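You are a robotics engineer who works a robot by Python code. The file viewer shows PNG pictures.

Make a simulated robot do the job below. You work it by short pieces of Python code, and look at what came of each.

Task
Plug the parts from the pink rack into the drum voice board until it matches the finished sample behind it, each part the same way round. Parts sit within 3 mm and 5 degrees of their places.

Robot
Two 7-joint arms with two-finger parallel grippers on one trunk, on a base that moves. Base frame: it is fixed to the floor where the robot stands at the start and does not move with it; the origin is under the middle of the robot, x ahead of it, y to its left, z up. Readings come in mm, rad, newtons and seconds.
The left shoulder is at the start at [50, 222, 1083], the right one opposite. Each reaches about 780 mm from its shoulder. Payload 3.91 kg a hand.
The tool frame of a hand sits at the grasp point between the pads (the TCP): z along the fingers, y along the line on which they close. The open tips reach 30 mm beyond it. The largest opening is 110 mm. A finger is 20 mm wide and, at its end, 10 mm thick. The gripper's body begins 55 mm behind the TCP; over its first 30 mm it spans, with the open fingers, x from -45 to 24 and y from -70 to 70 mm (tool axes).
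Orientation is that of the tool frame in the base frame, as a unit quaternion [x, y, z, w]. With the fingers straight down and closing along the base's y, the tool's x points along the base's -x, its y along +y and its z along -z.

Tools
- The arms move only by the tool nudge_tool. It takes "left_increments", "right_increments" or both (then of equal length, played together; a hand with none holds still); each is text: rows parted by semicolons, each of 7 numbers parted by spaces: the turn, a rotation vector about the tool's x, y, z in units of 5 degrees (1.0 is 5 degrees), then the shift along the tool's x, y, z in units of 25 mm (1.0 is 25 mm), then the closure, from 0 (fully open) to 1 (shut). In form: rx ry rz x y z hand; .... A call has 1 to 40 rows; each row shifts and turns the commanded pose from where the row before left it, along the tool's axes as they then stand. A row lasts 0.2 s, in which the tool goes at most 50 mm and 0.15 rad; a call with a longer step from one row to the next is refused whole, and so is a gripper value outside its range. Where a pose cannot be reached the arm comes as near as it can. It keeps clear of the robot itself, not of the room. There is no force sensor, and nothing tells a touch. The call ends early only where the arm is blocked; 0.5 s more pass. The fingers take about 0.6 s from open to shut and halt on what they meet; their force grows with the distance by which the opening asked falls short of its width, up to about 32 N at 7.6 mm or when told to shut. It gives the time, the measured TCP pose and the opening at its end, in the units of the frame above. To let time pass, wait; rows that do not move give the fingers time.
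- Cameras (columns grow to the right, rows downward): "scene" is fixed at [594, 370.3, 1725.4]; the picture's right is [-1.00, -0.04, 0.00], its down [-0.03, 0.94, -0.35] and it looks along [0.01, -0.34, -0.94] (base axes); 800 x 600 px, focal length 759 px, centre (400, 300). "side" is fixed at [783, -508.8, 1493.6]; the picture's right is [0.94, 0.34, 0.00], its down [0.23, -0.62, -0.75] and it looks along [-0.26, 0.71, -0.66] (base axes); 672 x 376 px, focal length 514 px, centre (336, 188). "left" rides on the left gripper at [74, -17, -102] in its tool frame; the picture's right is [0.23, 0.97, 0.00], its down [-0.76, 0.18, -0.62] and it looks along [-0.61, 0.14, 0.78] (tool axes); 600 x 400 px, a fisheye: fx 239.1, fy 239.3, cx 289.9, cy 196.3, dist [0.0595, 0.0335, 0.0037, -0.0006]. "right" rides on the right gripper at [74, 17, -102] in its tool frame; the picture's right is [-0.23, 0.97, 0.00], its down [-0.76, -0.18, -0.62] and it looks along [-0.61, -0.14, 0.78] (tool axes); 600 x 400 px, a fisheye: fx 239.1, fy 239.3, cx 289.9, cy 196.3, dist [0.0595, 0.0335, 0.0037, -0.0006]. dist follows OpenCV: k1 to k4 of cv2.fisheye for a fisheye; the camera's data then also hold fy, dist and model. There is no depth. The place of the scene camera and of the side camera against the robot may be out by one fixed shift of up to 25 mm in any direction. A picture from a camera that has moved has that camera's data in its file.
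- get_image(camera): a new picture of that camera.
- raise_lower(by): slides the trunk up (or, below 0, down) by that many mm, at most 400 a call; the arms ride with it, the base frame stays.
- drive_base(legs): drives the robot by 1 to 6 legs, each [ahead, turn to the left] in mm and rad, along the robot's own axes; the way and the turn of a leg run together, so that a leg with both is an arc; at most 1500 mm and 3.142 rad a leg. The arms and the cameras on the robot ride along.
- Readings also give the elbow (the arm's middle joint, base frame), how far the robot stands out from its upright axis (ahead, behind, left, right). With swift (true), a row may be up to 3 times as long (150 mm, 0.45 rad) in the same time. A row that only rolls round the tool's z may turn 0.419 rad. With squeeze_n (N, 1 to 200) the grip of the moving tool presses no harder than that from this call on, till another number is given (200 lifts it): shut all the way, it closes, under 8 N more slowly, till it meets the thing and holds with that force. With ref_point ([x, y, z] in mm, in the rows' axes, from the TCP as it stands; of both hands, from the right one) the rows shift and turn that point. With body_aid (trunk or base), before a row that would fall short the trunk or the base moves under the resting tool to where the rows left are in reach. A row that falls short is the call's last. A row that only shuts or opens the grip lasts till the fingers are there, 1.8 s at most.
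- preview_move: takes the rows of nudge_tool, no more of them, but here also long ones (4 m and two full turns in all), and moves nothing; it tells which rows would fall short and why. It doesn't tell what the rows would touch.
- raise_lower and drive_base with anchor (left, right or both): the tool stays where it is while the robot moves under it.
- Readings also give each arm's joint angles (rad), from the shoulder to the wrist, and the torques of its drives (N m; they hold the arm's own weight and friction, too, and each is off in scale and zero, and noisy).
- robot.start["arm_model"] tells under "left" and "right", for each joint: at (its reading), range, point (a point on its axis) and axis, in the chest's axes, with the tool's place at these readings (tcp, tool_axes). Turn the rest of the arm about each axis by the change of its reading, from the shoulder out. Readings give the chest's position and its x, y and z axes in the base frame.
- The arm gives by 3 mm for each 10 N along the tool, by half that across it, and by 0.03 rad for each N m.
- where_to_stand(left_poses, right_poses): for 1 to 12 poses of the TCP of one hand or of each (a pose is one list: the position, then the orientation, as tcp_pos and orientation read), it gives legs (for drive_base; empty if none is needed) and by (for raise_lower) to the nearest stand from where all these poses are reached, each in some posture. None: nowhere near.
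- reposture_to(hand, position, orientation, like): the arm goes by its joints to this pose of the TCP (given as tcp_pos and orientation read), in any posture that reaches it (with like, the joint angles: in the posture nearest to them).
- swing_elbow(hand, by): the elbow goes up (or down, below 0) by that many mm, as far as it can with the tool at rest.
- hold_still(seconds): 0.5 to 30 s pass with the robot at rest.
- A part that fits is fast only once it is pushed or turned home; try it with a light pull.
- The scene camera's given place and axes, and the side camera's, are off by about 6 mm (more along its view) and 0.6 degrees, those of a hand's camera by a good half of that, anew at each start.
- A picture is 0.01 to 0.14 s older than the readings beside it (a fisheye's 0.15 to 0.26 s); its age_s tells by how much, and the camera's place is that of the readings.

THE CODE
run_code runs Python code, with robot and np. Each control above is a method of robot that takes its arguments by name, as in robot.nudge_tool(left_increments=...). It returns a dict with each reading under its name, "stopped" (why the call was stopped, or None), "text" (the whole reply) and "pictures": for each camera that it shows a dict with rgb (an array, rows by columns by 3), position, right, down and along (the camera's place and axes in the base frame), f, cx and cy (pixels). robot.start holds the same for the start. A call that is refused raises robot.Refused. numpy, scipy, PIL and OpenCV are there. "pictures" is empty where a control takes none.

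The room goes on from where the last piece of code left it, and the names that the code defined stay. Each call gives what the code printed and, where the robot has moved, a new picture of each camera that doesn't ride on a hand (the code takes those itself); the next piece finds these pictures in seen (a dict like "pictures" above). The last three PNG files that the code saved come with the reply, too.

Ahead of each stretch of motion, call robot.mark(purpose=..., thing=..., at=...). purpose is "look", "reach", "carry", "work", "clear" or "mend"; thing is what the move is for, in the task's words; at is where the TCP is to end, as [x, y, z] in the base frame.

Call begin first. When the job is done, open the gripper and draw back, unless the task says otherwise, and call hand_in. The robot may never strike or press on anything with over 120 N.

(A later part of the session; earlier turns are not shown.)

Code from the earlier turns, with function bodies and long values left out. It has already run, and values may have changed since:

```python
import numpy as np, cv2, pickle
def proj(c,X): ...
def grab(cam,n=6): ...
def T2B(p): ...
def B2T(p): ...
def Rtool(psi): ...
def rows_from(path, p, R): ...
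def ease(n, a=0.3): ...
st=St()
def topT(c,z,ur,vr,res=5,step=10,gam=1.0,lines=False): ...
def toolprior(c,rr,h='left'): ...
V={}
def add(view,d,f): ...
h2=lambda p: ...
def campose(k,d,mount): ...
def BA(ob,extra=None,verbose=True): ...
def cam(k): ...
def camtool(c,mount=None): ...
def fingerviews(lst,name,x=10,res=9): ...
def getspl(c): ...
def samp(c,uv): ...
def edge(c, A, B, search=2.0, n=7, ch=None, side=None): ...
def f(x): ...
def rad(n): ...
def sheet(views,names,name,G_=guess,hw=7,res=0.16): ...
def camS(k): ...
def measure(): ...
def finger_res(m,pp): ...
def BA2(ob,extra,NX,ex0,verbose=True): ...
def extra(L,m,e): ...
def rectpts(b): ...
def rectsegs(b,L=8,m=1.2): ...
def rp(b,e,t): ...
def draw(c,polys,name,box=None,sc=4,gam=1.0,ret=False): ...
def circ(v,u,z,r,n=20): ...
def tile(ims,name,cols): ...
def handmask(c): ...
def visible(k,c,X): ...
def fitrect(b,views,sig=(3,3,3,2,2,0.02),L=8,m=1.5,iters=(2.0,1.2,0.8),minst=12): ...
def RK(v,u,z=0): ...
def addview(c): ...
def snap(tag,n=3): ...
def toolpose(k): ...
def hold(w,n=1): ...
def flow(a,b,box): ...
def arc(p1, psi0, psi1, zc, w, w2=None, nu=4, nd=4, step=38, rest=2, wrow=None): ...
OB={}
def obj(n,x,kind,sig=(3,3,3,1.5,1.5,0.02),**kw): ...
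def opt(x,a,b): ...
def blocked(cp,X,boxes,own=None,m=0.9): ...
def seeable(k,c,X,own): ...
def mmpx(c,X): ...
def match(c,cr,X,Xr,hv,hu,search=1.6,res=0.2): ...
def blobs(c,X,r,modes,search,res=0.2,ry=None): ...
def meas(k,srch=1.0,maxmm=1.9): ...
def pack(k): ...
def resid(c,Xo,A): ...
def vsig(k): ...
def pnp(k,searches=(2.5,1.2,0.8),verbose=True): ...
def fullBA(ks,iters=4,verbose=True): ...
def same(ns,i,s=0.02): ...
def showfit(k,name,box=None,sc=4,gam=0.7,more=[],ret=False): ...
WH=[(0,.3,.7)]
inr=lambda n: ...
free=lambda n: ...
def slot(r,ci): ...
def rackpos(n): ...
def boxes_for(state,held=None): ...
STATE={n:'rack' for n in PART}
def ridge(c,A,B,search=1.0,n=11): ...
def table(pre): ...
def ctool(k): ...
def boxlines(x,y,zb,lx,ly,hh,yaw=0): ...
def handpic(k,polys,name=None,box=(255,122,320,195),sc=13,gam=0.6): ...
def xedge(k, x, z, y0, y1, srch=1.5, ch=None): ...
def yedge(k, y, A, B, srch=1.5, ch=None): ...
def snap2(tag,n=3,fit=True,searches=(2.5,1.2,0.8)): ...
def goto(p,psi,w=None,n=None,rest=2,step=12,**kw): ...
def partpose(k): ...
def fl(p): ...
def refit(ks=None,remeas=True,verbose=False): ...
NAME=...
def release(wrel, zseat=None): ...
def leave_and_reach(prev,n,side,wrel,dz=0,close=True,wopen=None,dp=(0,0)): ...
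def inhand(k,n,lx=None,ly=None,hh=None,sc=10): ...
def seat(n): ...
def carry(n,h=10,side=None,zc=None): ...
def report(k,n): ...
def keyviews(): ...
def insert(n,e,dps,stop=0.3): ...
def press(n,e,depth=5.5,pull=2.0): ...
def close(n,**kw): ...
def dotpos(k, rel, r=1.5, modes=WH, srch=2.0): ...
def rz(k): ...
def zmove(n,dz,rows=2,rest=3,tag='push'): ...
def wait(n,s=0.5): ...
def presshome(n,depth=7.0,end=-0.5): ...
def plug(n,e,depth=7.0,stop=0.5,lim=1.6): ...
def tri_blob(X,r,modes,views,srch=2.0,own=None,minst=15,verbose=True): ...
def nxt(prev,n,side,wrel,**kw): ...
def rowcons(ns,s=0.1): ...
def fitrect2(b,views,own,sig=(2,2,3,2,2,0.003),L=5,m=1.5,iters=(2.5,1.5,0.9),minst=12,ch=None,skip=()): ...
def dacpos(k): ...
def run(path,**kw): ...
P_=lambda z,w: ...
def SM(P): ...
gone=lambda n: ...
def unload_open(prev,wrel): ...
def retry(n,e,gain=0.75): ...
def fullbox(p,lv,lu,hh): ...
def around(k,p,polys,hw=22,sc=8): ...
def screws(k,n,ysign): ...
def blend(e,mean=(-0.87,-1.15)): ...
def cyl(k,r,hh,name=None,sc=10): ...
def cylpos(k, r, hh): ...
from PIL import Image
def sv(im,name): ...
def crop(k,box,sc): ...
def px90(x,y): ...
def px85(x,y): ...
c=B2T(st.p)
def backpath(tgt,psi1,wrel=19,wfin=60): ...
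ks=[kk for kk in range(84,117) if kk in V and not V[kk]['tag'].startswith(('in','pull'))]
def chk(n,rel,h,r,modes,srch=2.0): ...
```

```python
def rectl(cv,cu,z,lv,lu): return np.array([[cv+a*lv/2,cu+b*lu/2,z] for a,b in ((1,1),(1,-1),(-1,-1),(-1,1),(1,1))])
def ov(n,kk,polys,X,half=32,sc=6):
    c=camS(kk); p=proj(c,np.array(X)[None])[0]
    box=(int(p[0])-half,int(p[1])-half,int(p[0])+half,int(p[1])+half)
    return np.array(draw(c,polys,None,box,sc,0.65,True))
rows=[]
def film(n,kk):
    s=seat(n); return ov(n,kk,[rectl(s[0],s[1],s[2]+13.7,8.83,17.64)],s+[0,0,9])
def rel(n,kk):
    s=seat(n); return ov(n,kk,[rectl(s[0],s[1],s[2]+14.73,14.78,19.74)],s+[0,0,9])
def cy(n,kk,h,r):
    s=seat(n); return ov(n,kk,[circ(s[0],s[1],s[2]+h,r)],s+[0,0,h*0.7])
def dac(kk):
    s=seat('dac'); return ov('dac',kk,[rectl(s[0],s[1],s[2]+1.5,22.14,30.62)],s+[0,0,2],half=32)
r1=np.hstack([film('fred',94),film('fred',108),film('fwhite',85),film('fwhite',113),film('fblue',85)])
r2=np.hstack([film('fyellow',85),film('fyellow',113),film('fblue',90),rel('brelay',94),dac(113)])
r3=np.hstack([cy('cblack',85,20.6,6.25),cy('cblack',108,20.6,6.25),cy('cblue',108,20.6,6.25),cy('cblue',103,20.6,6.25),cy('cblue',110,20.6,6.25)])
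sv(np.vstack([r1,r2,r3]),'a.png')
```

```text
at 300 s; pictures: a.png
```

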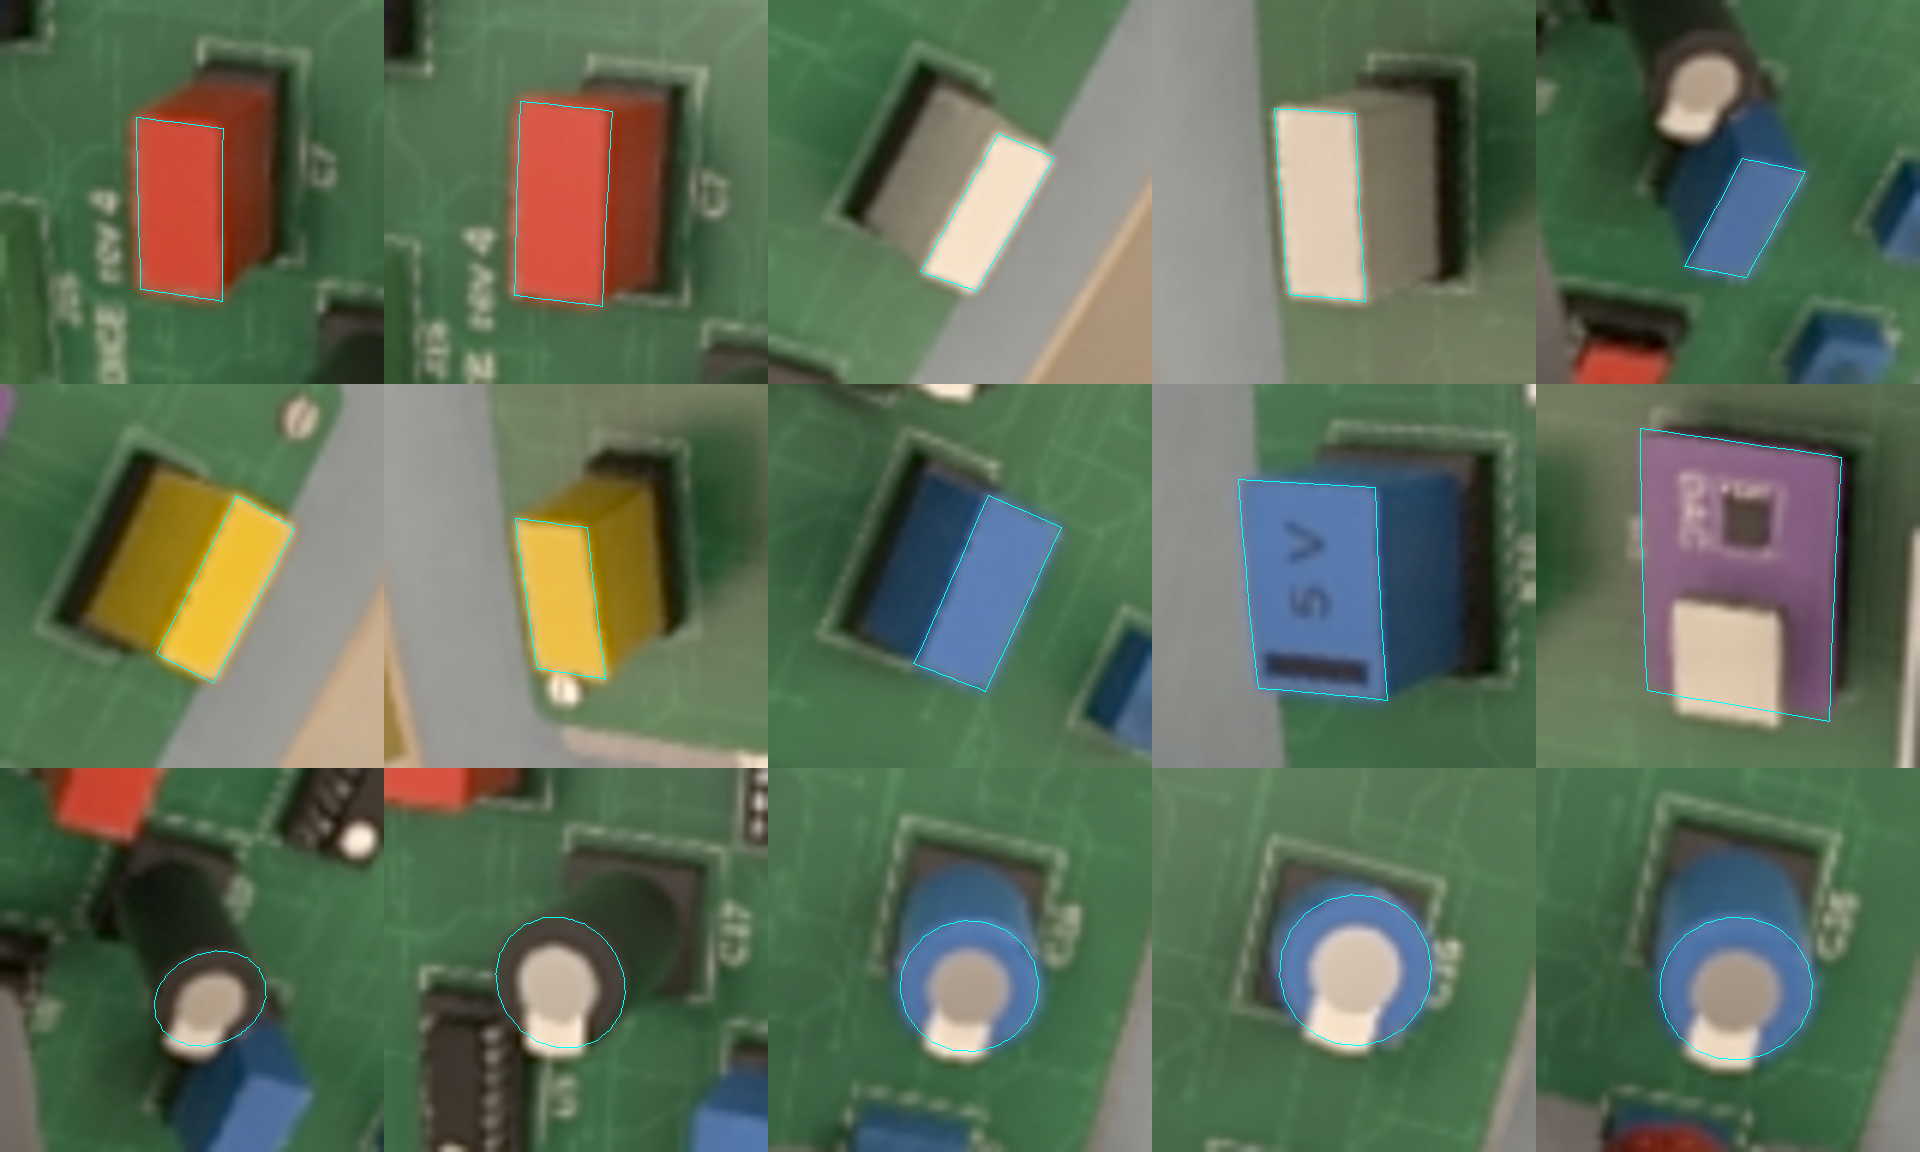

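```python
tgt=[450,440,990]
robot.mark(purpose='clear',thing=NAME['orelay'],at=fl(tgt))
run([(st.p,st.R,19.0)]); STATE['orelay']='board'; st.held=None
pth=backpath(tgt,90,19.0,70); run(pth+[pth[-1]]*3)
hc=grab('left',4); sc_=grab('scene',6); sd_=grab('side',6)
sv(np.array(Image.fromarray(hc['rgb'].astype(np.uint8)).resize((1500,1000),Image.BICUBIC)),'a.png')
sv(np.array(Image.fromarray(sc_['rgb'].astype(np.uint8)).crop((40,290,440,600)).resize((1600,1240),Image.BICUBIC)),'b.png')
sv(np.array(Image.fromarray(sd_['rgb'].astype(np.uint8)).crop((345,135,595,305)).resize((1500,1020),Image.BICUBIC)),'c.png')
```

```text
t 300.6 stop None cmd [640.9 320.6 854.5] read-cmd [-0.6 -0.2  1.2] rot [-0.02  0.16 -0.03] w 18.8 q7 2.224 chest z 1083.0
t 304.0 stop None cmd [450. 440. 990.] read-cmd [ 0.1 -0.4 -1.3] rot [0.   0.   0.13] w 70.4 q7 2.004 chest z 1083.1
at 304 s; pictures: scene, side, a.png, b.png, c.png
```

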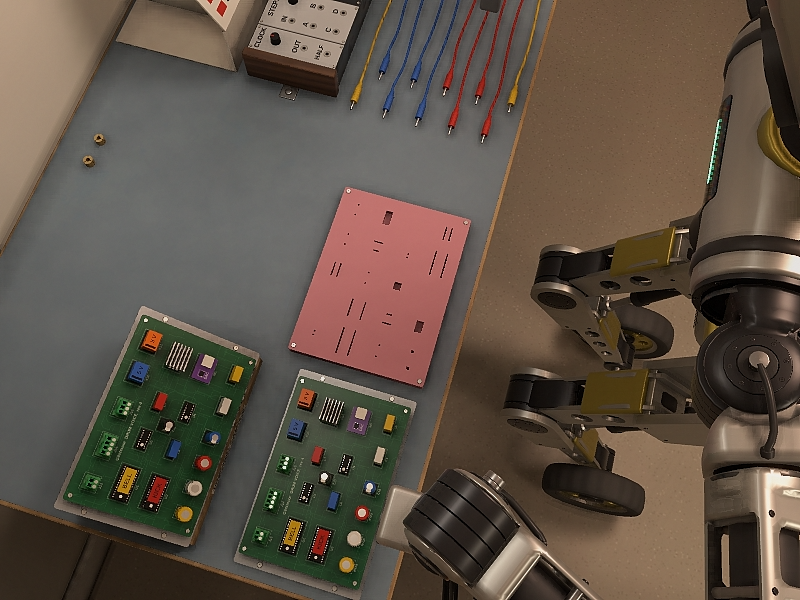

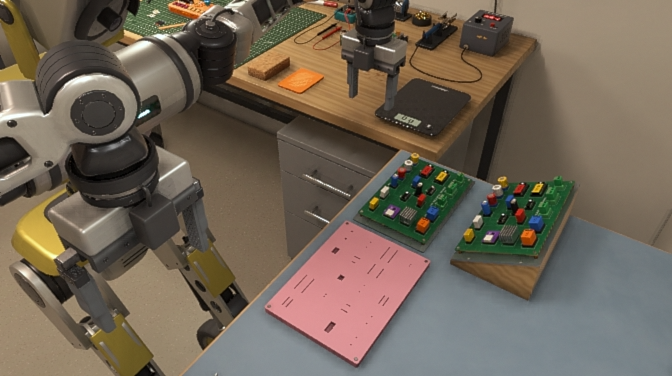

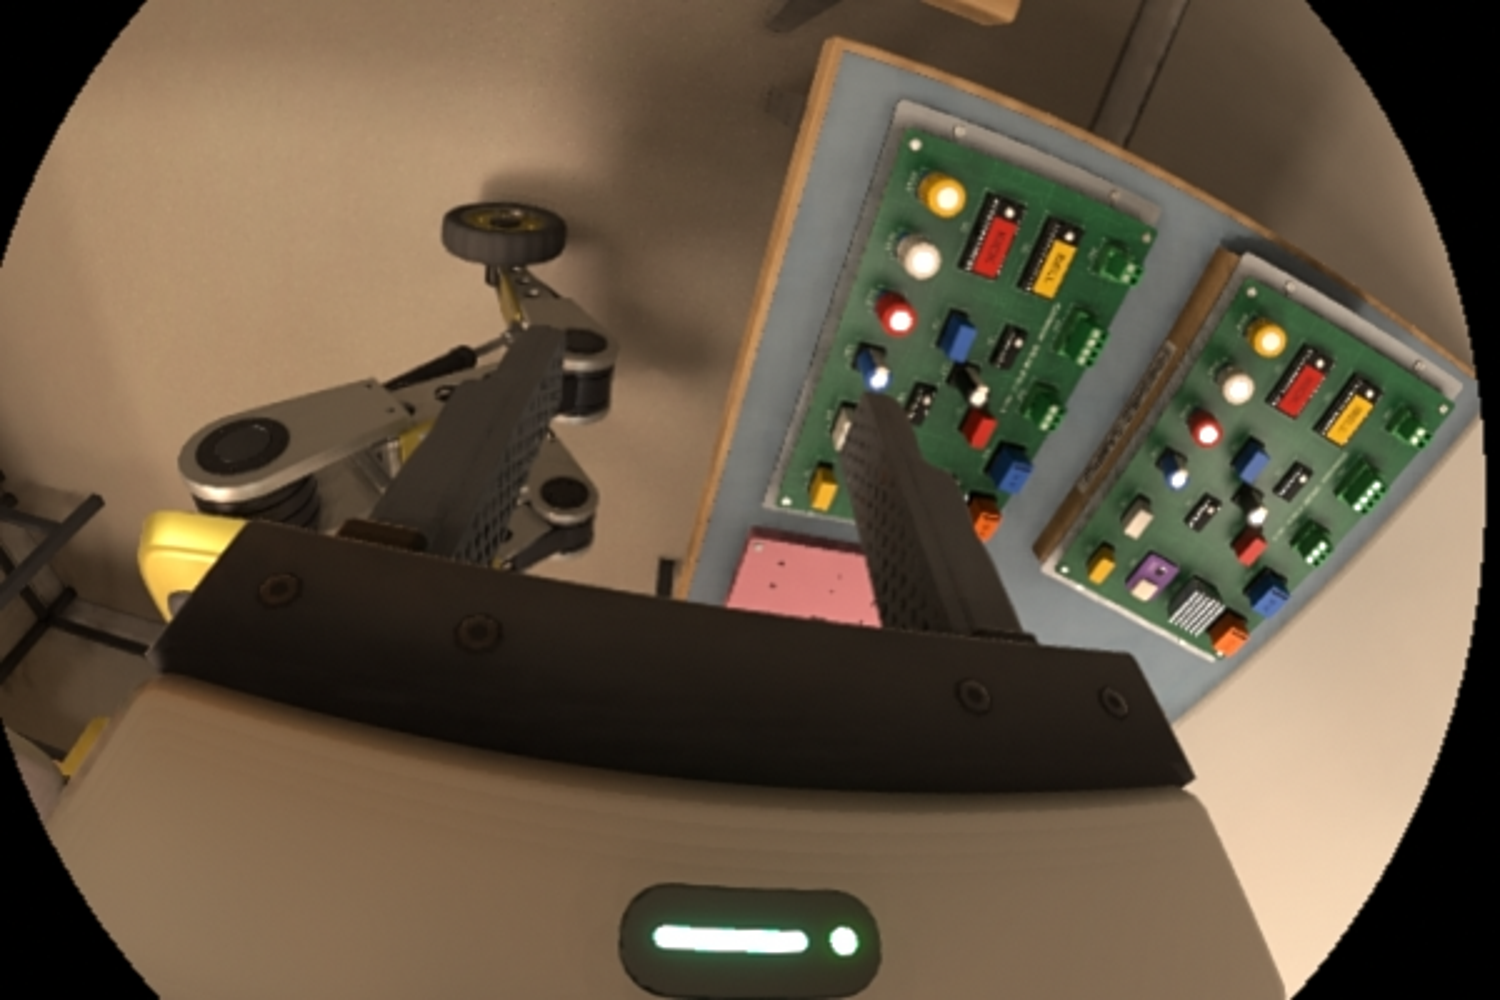

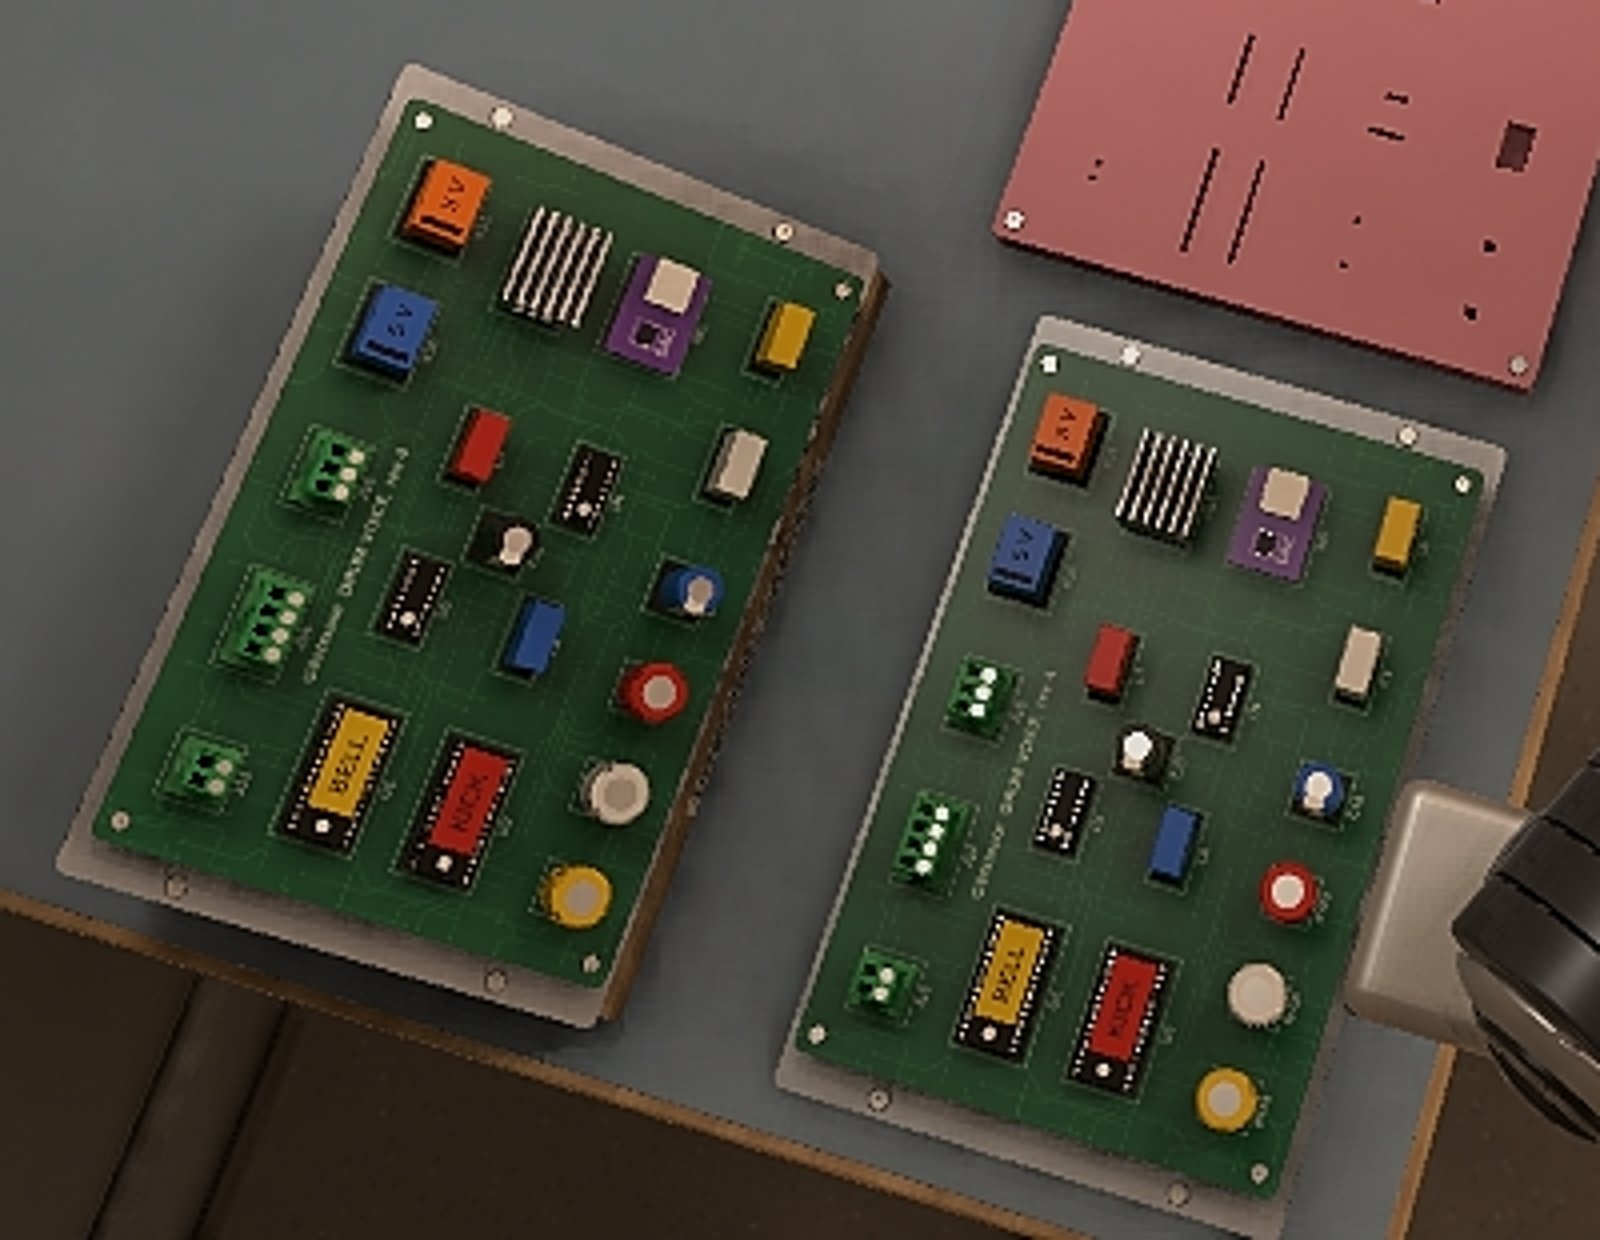

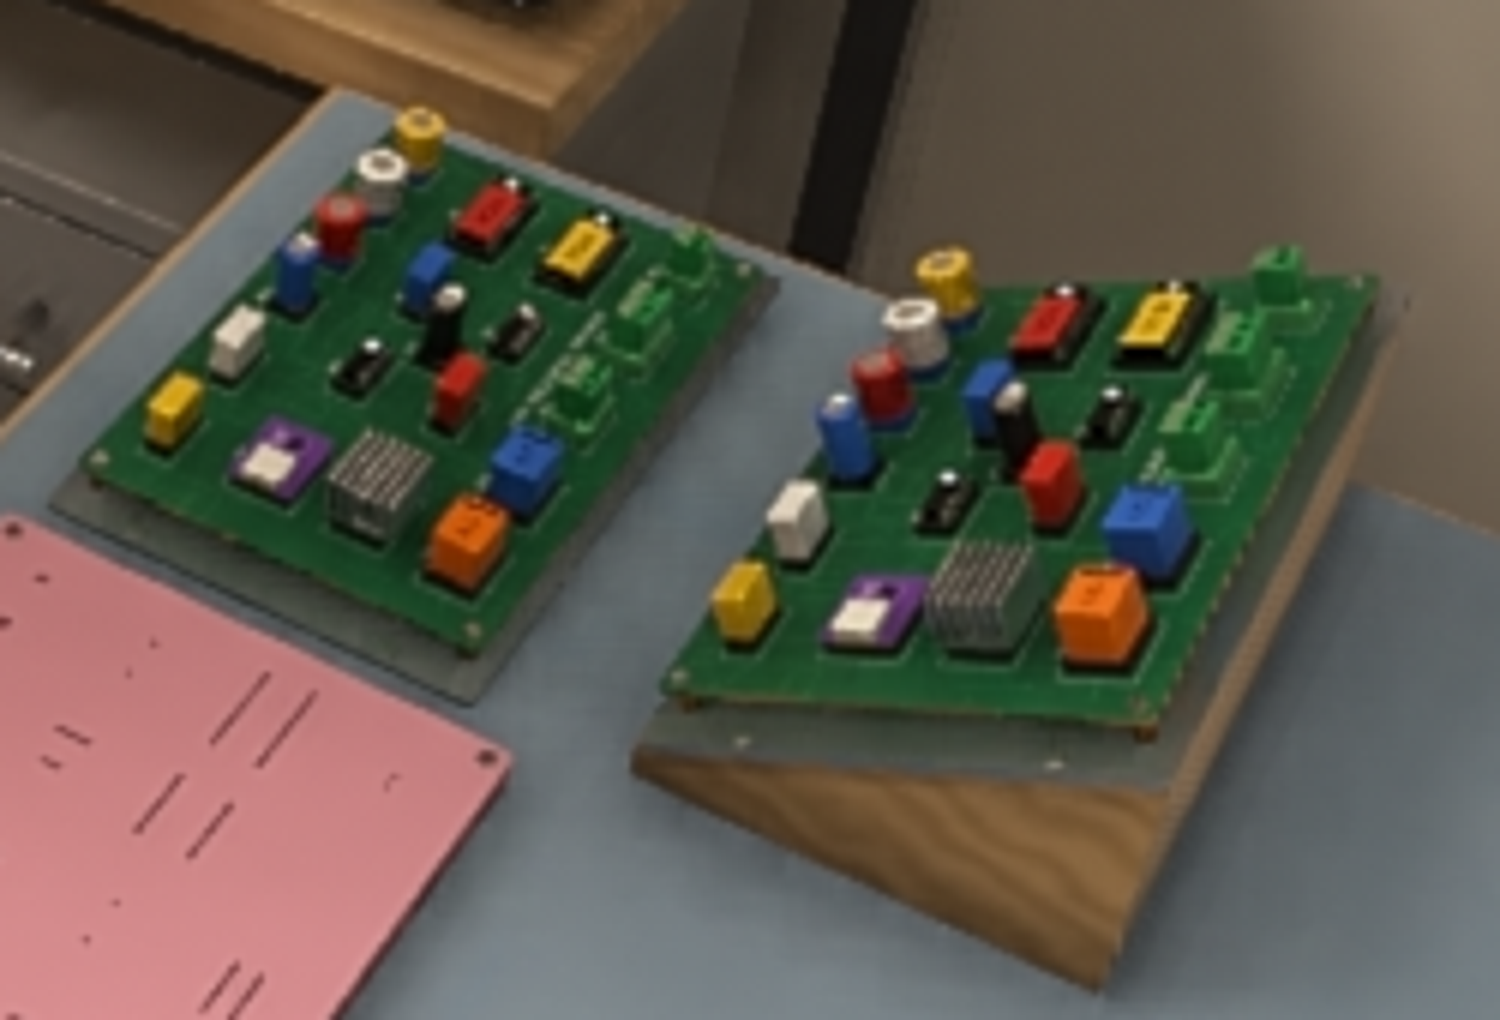

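```python
kf=snap2('final')
r1=np.hstack([cy('ky',kf,16.0,4.6),cy('kw',kf,16.0,4.6),cy('kr',kf,16.0,4.6),cy('cblue',kf,20.6,3.7)])
def ovs(n,kk,polys,X): return ov(n,kk,polys,X,half=16,sc=14)
ims=[]
for n,h,r in (('ky',16,4.6),('kw',16,4.6),('kr',16,4.6),('cblue',20.6,3.7)):
    s=seat(n); ims.append(ovs(n,kf,[circ(s[0],s[1],s[2]+h,r)],s+[0,0,h*0.7]))
ims2=[]
for n,h,a,b in (('orelay',14.73,14.78,19.74),('brelay',14.73,14.78,19.74),('t2',13.8,11,10.2),('t3',13.8,11,15.3)):
    s=seat(n); ims2.append(ovs(n,kf,[rectl(s[0],s[1],s[2]+h,a,b)],s+[0,0,h*0.7]))
sv(np.vstack([np.hstack(ims),np.hstack(ims2)]),'a.png')
# closest stored views of the two small chips on board and sample
sv(np.hstack([crop(85,(60,70,120,145),9),crop(98,(160,0,220,75),9),crop(108,(210,20,270,95),9)]),'b.png')
```

```text
view 117 final n 61 med px 0.28 tool [448.98 438.73 988.9 ] -cmd [-1.02 -1.27 -1.1 ] rot-cmd [-0.06 -0.04  0.2 ] -read [ 0.2 -1.   0.1] sd [0.25 0.27 0.34]
at 304 s; pictures: a.png, b.png
```

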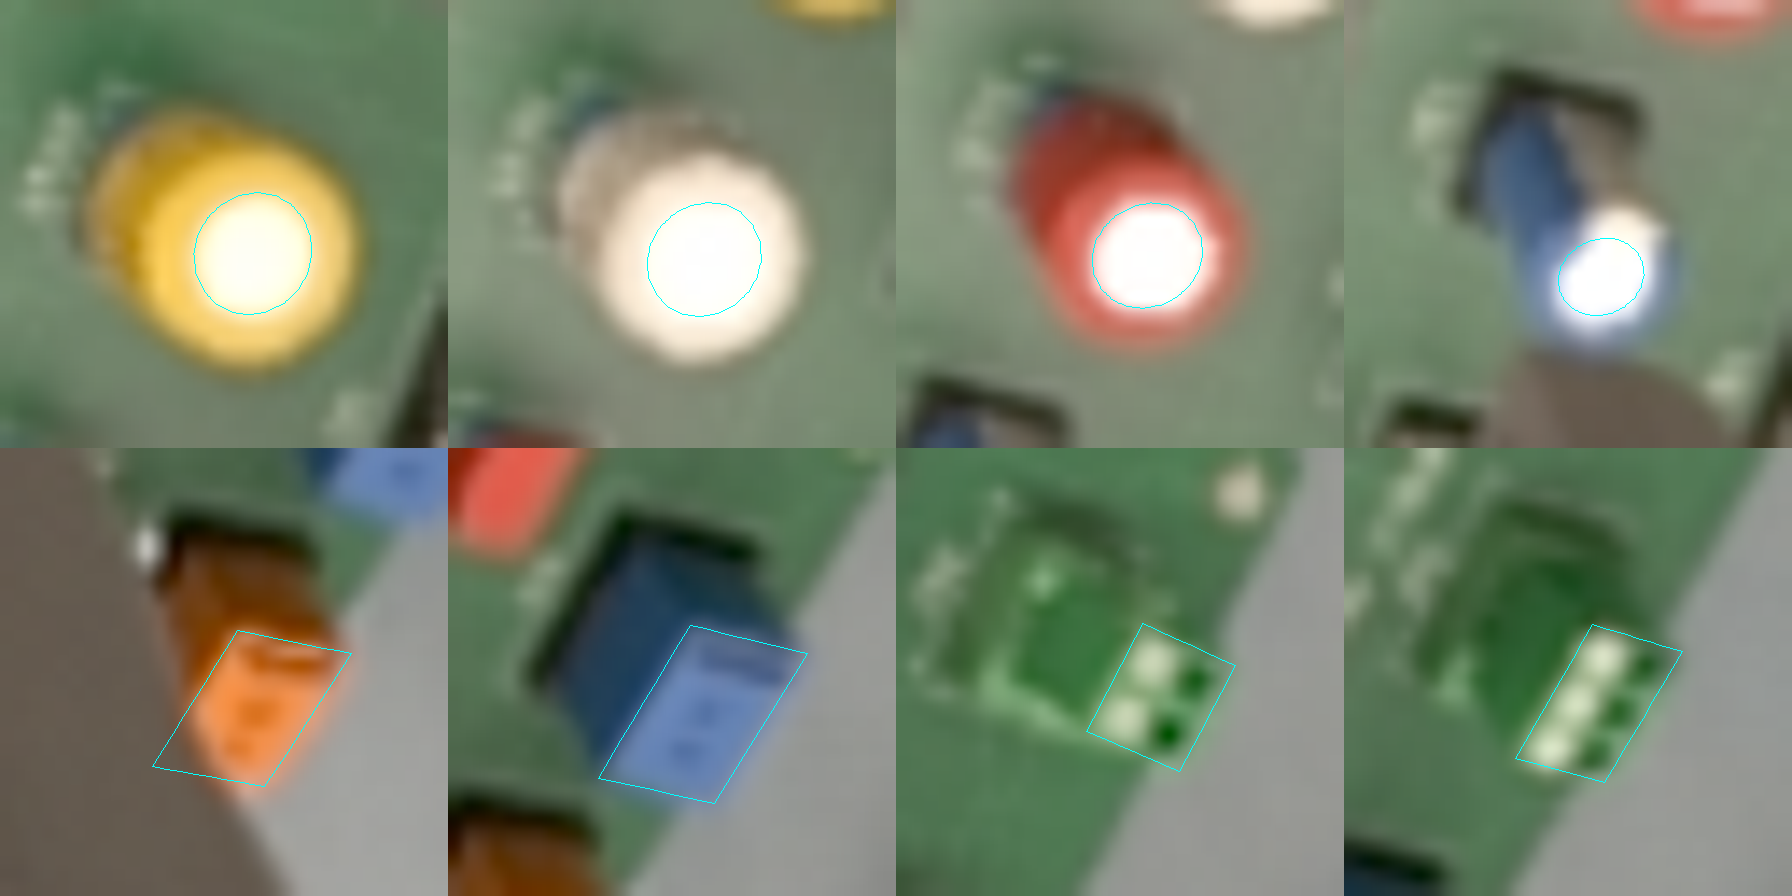

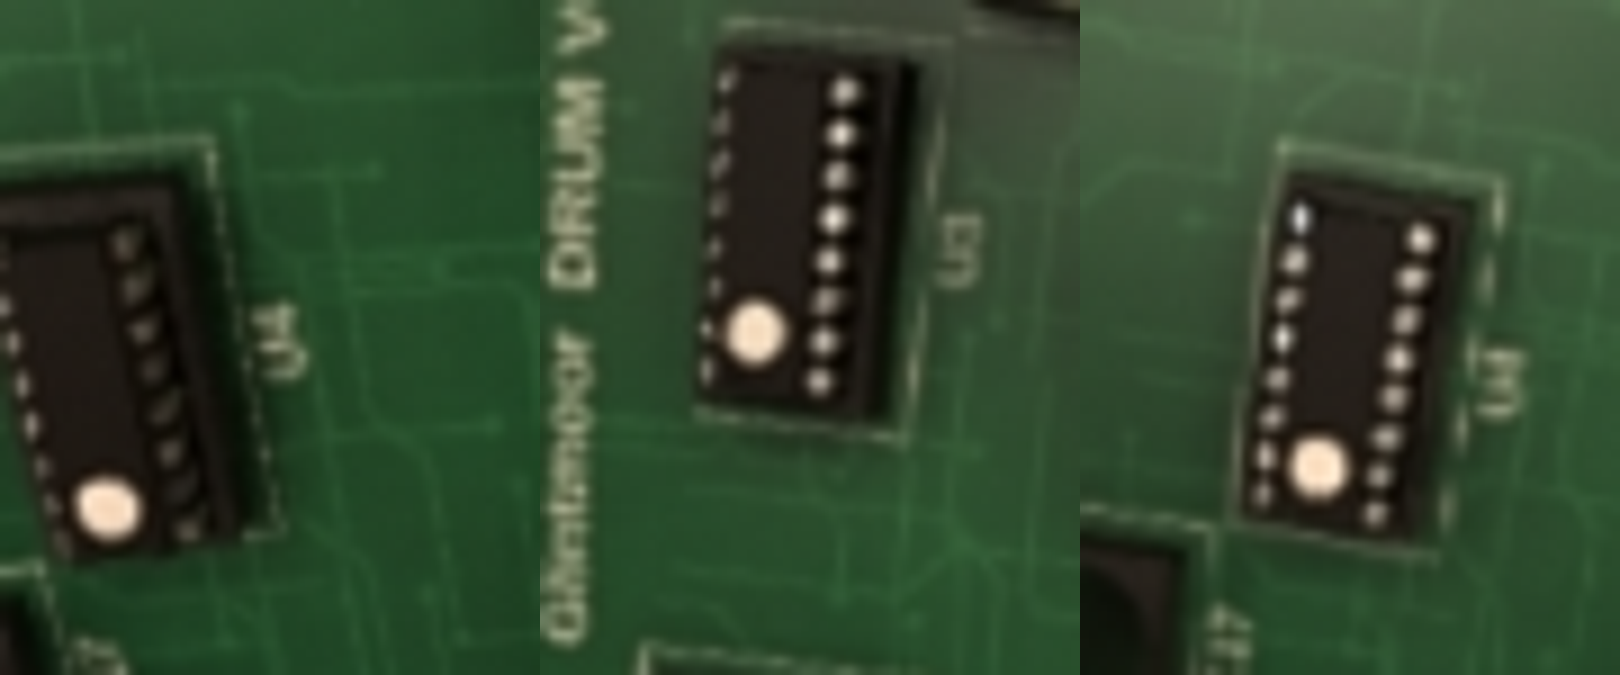

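Request:
hand_in()

```text
Handed in.
```

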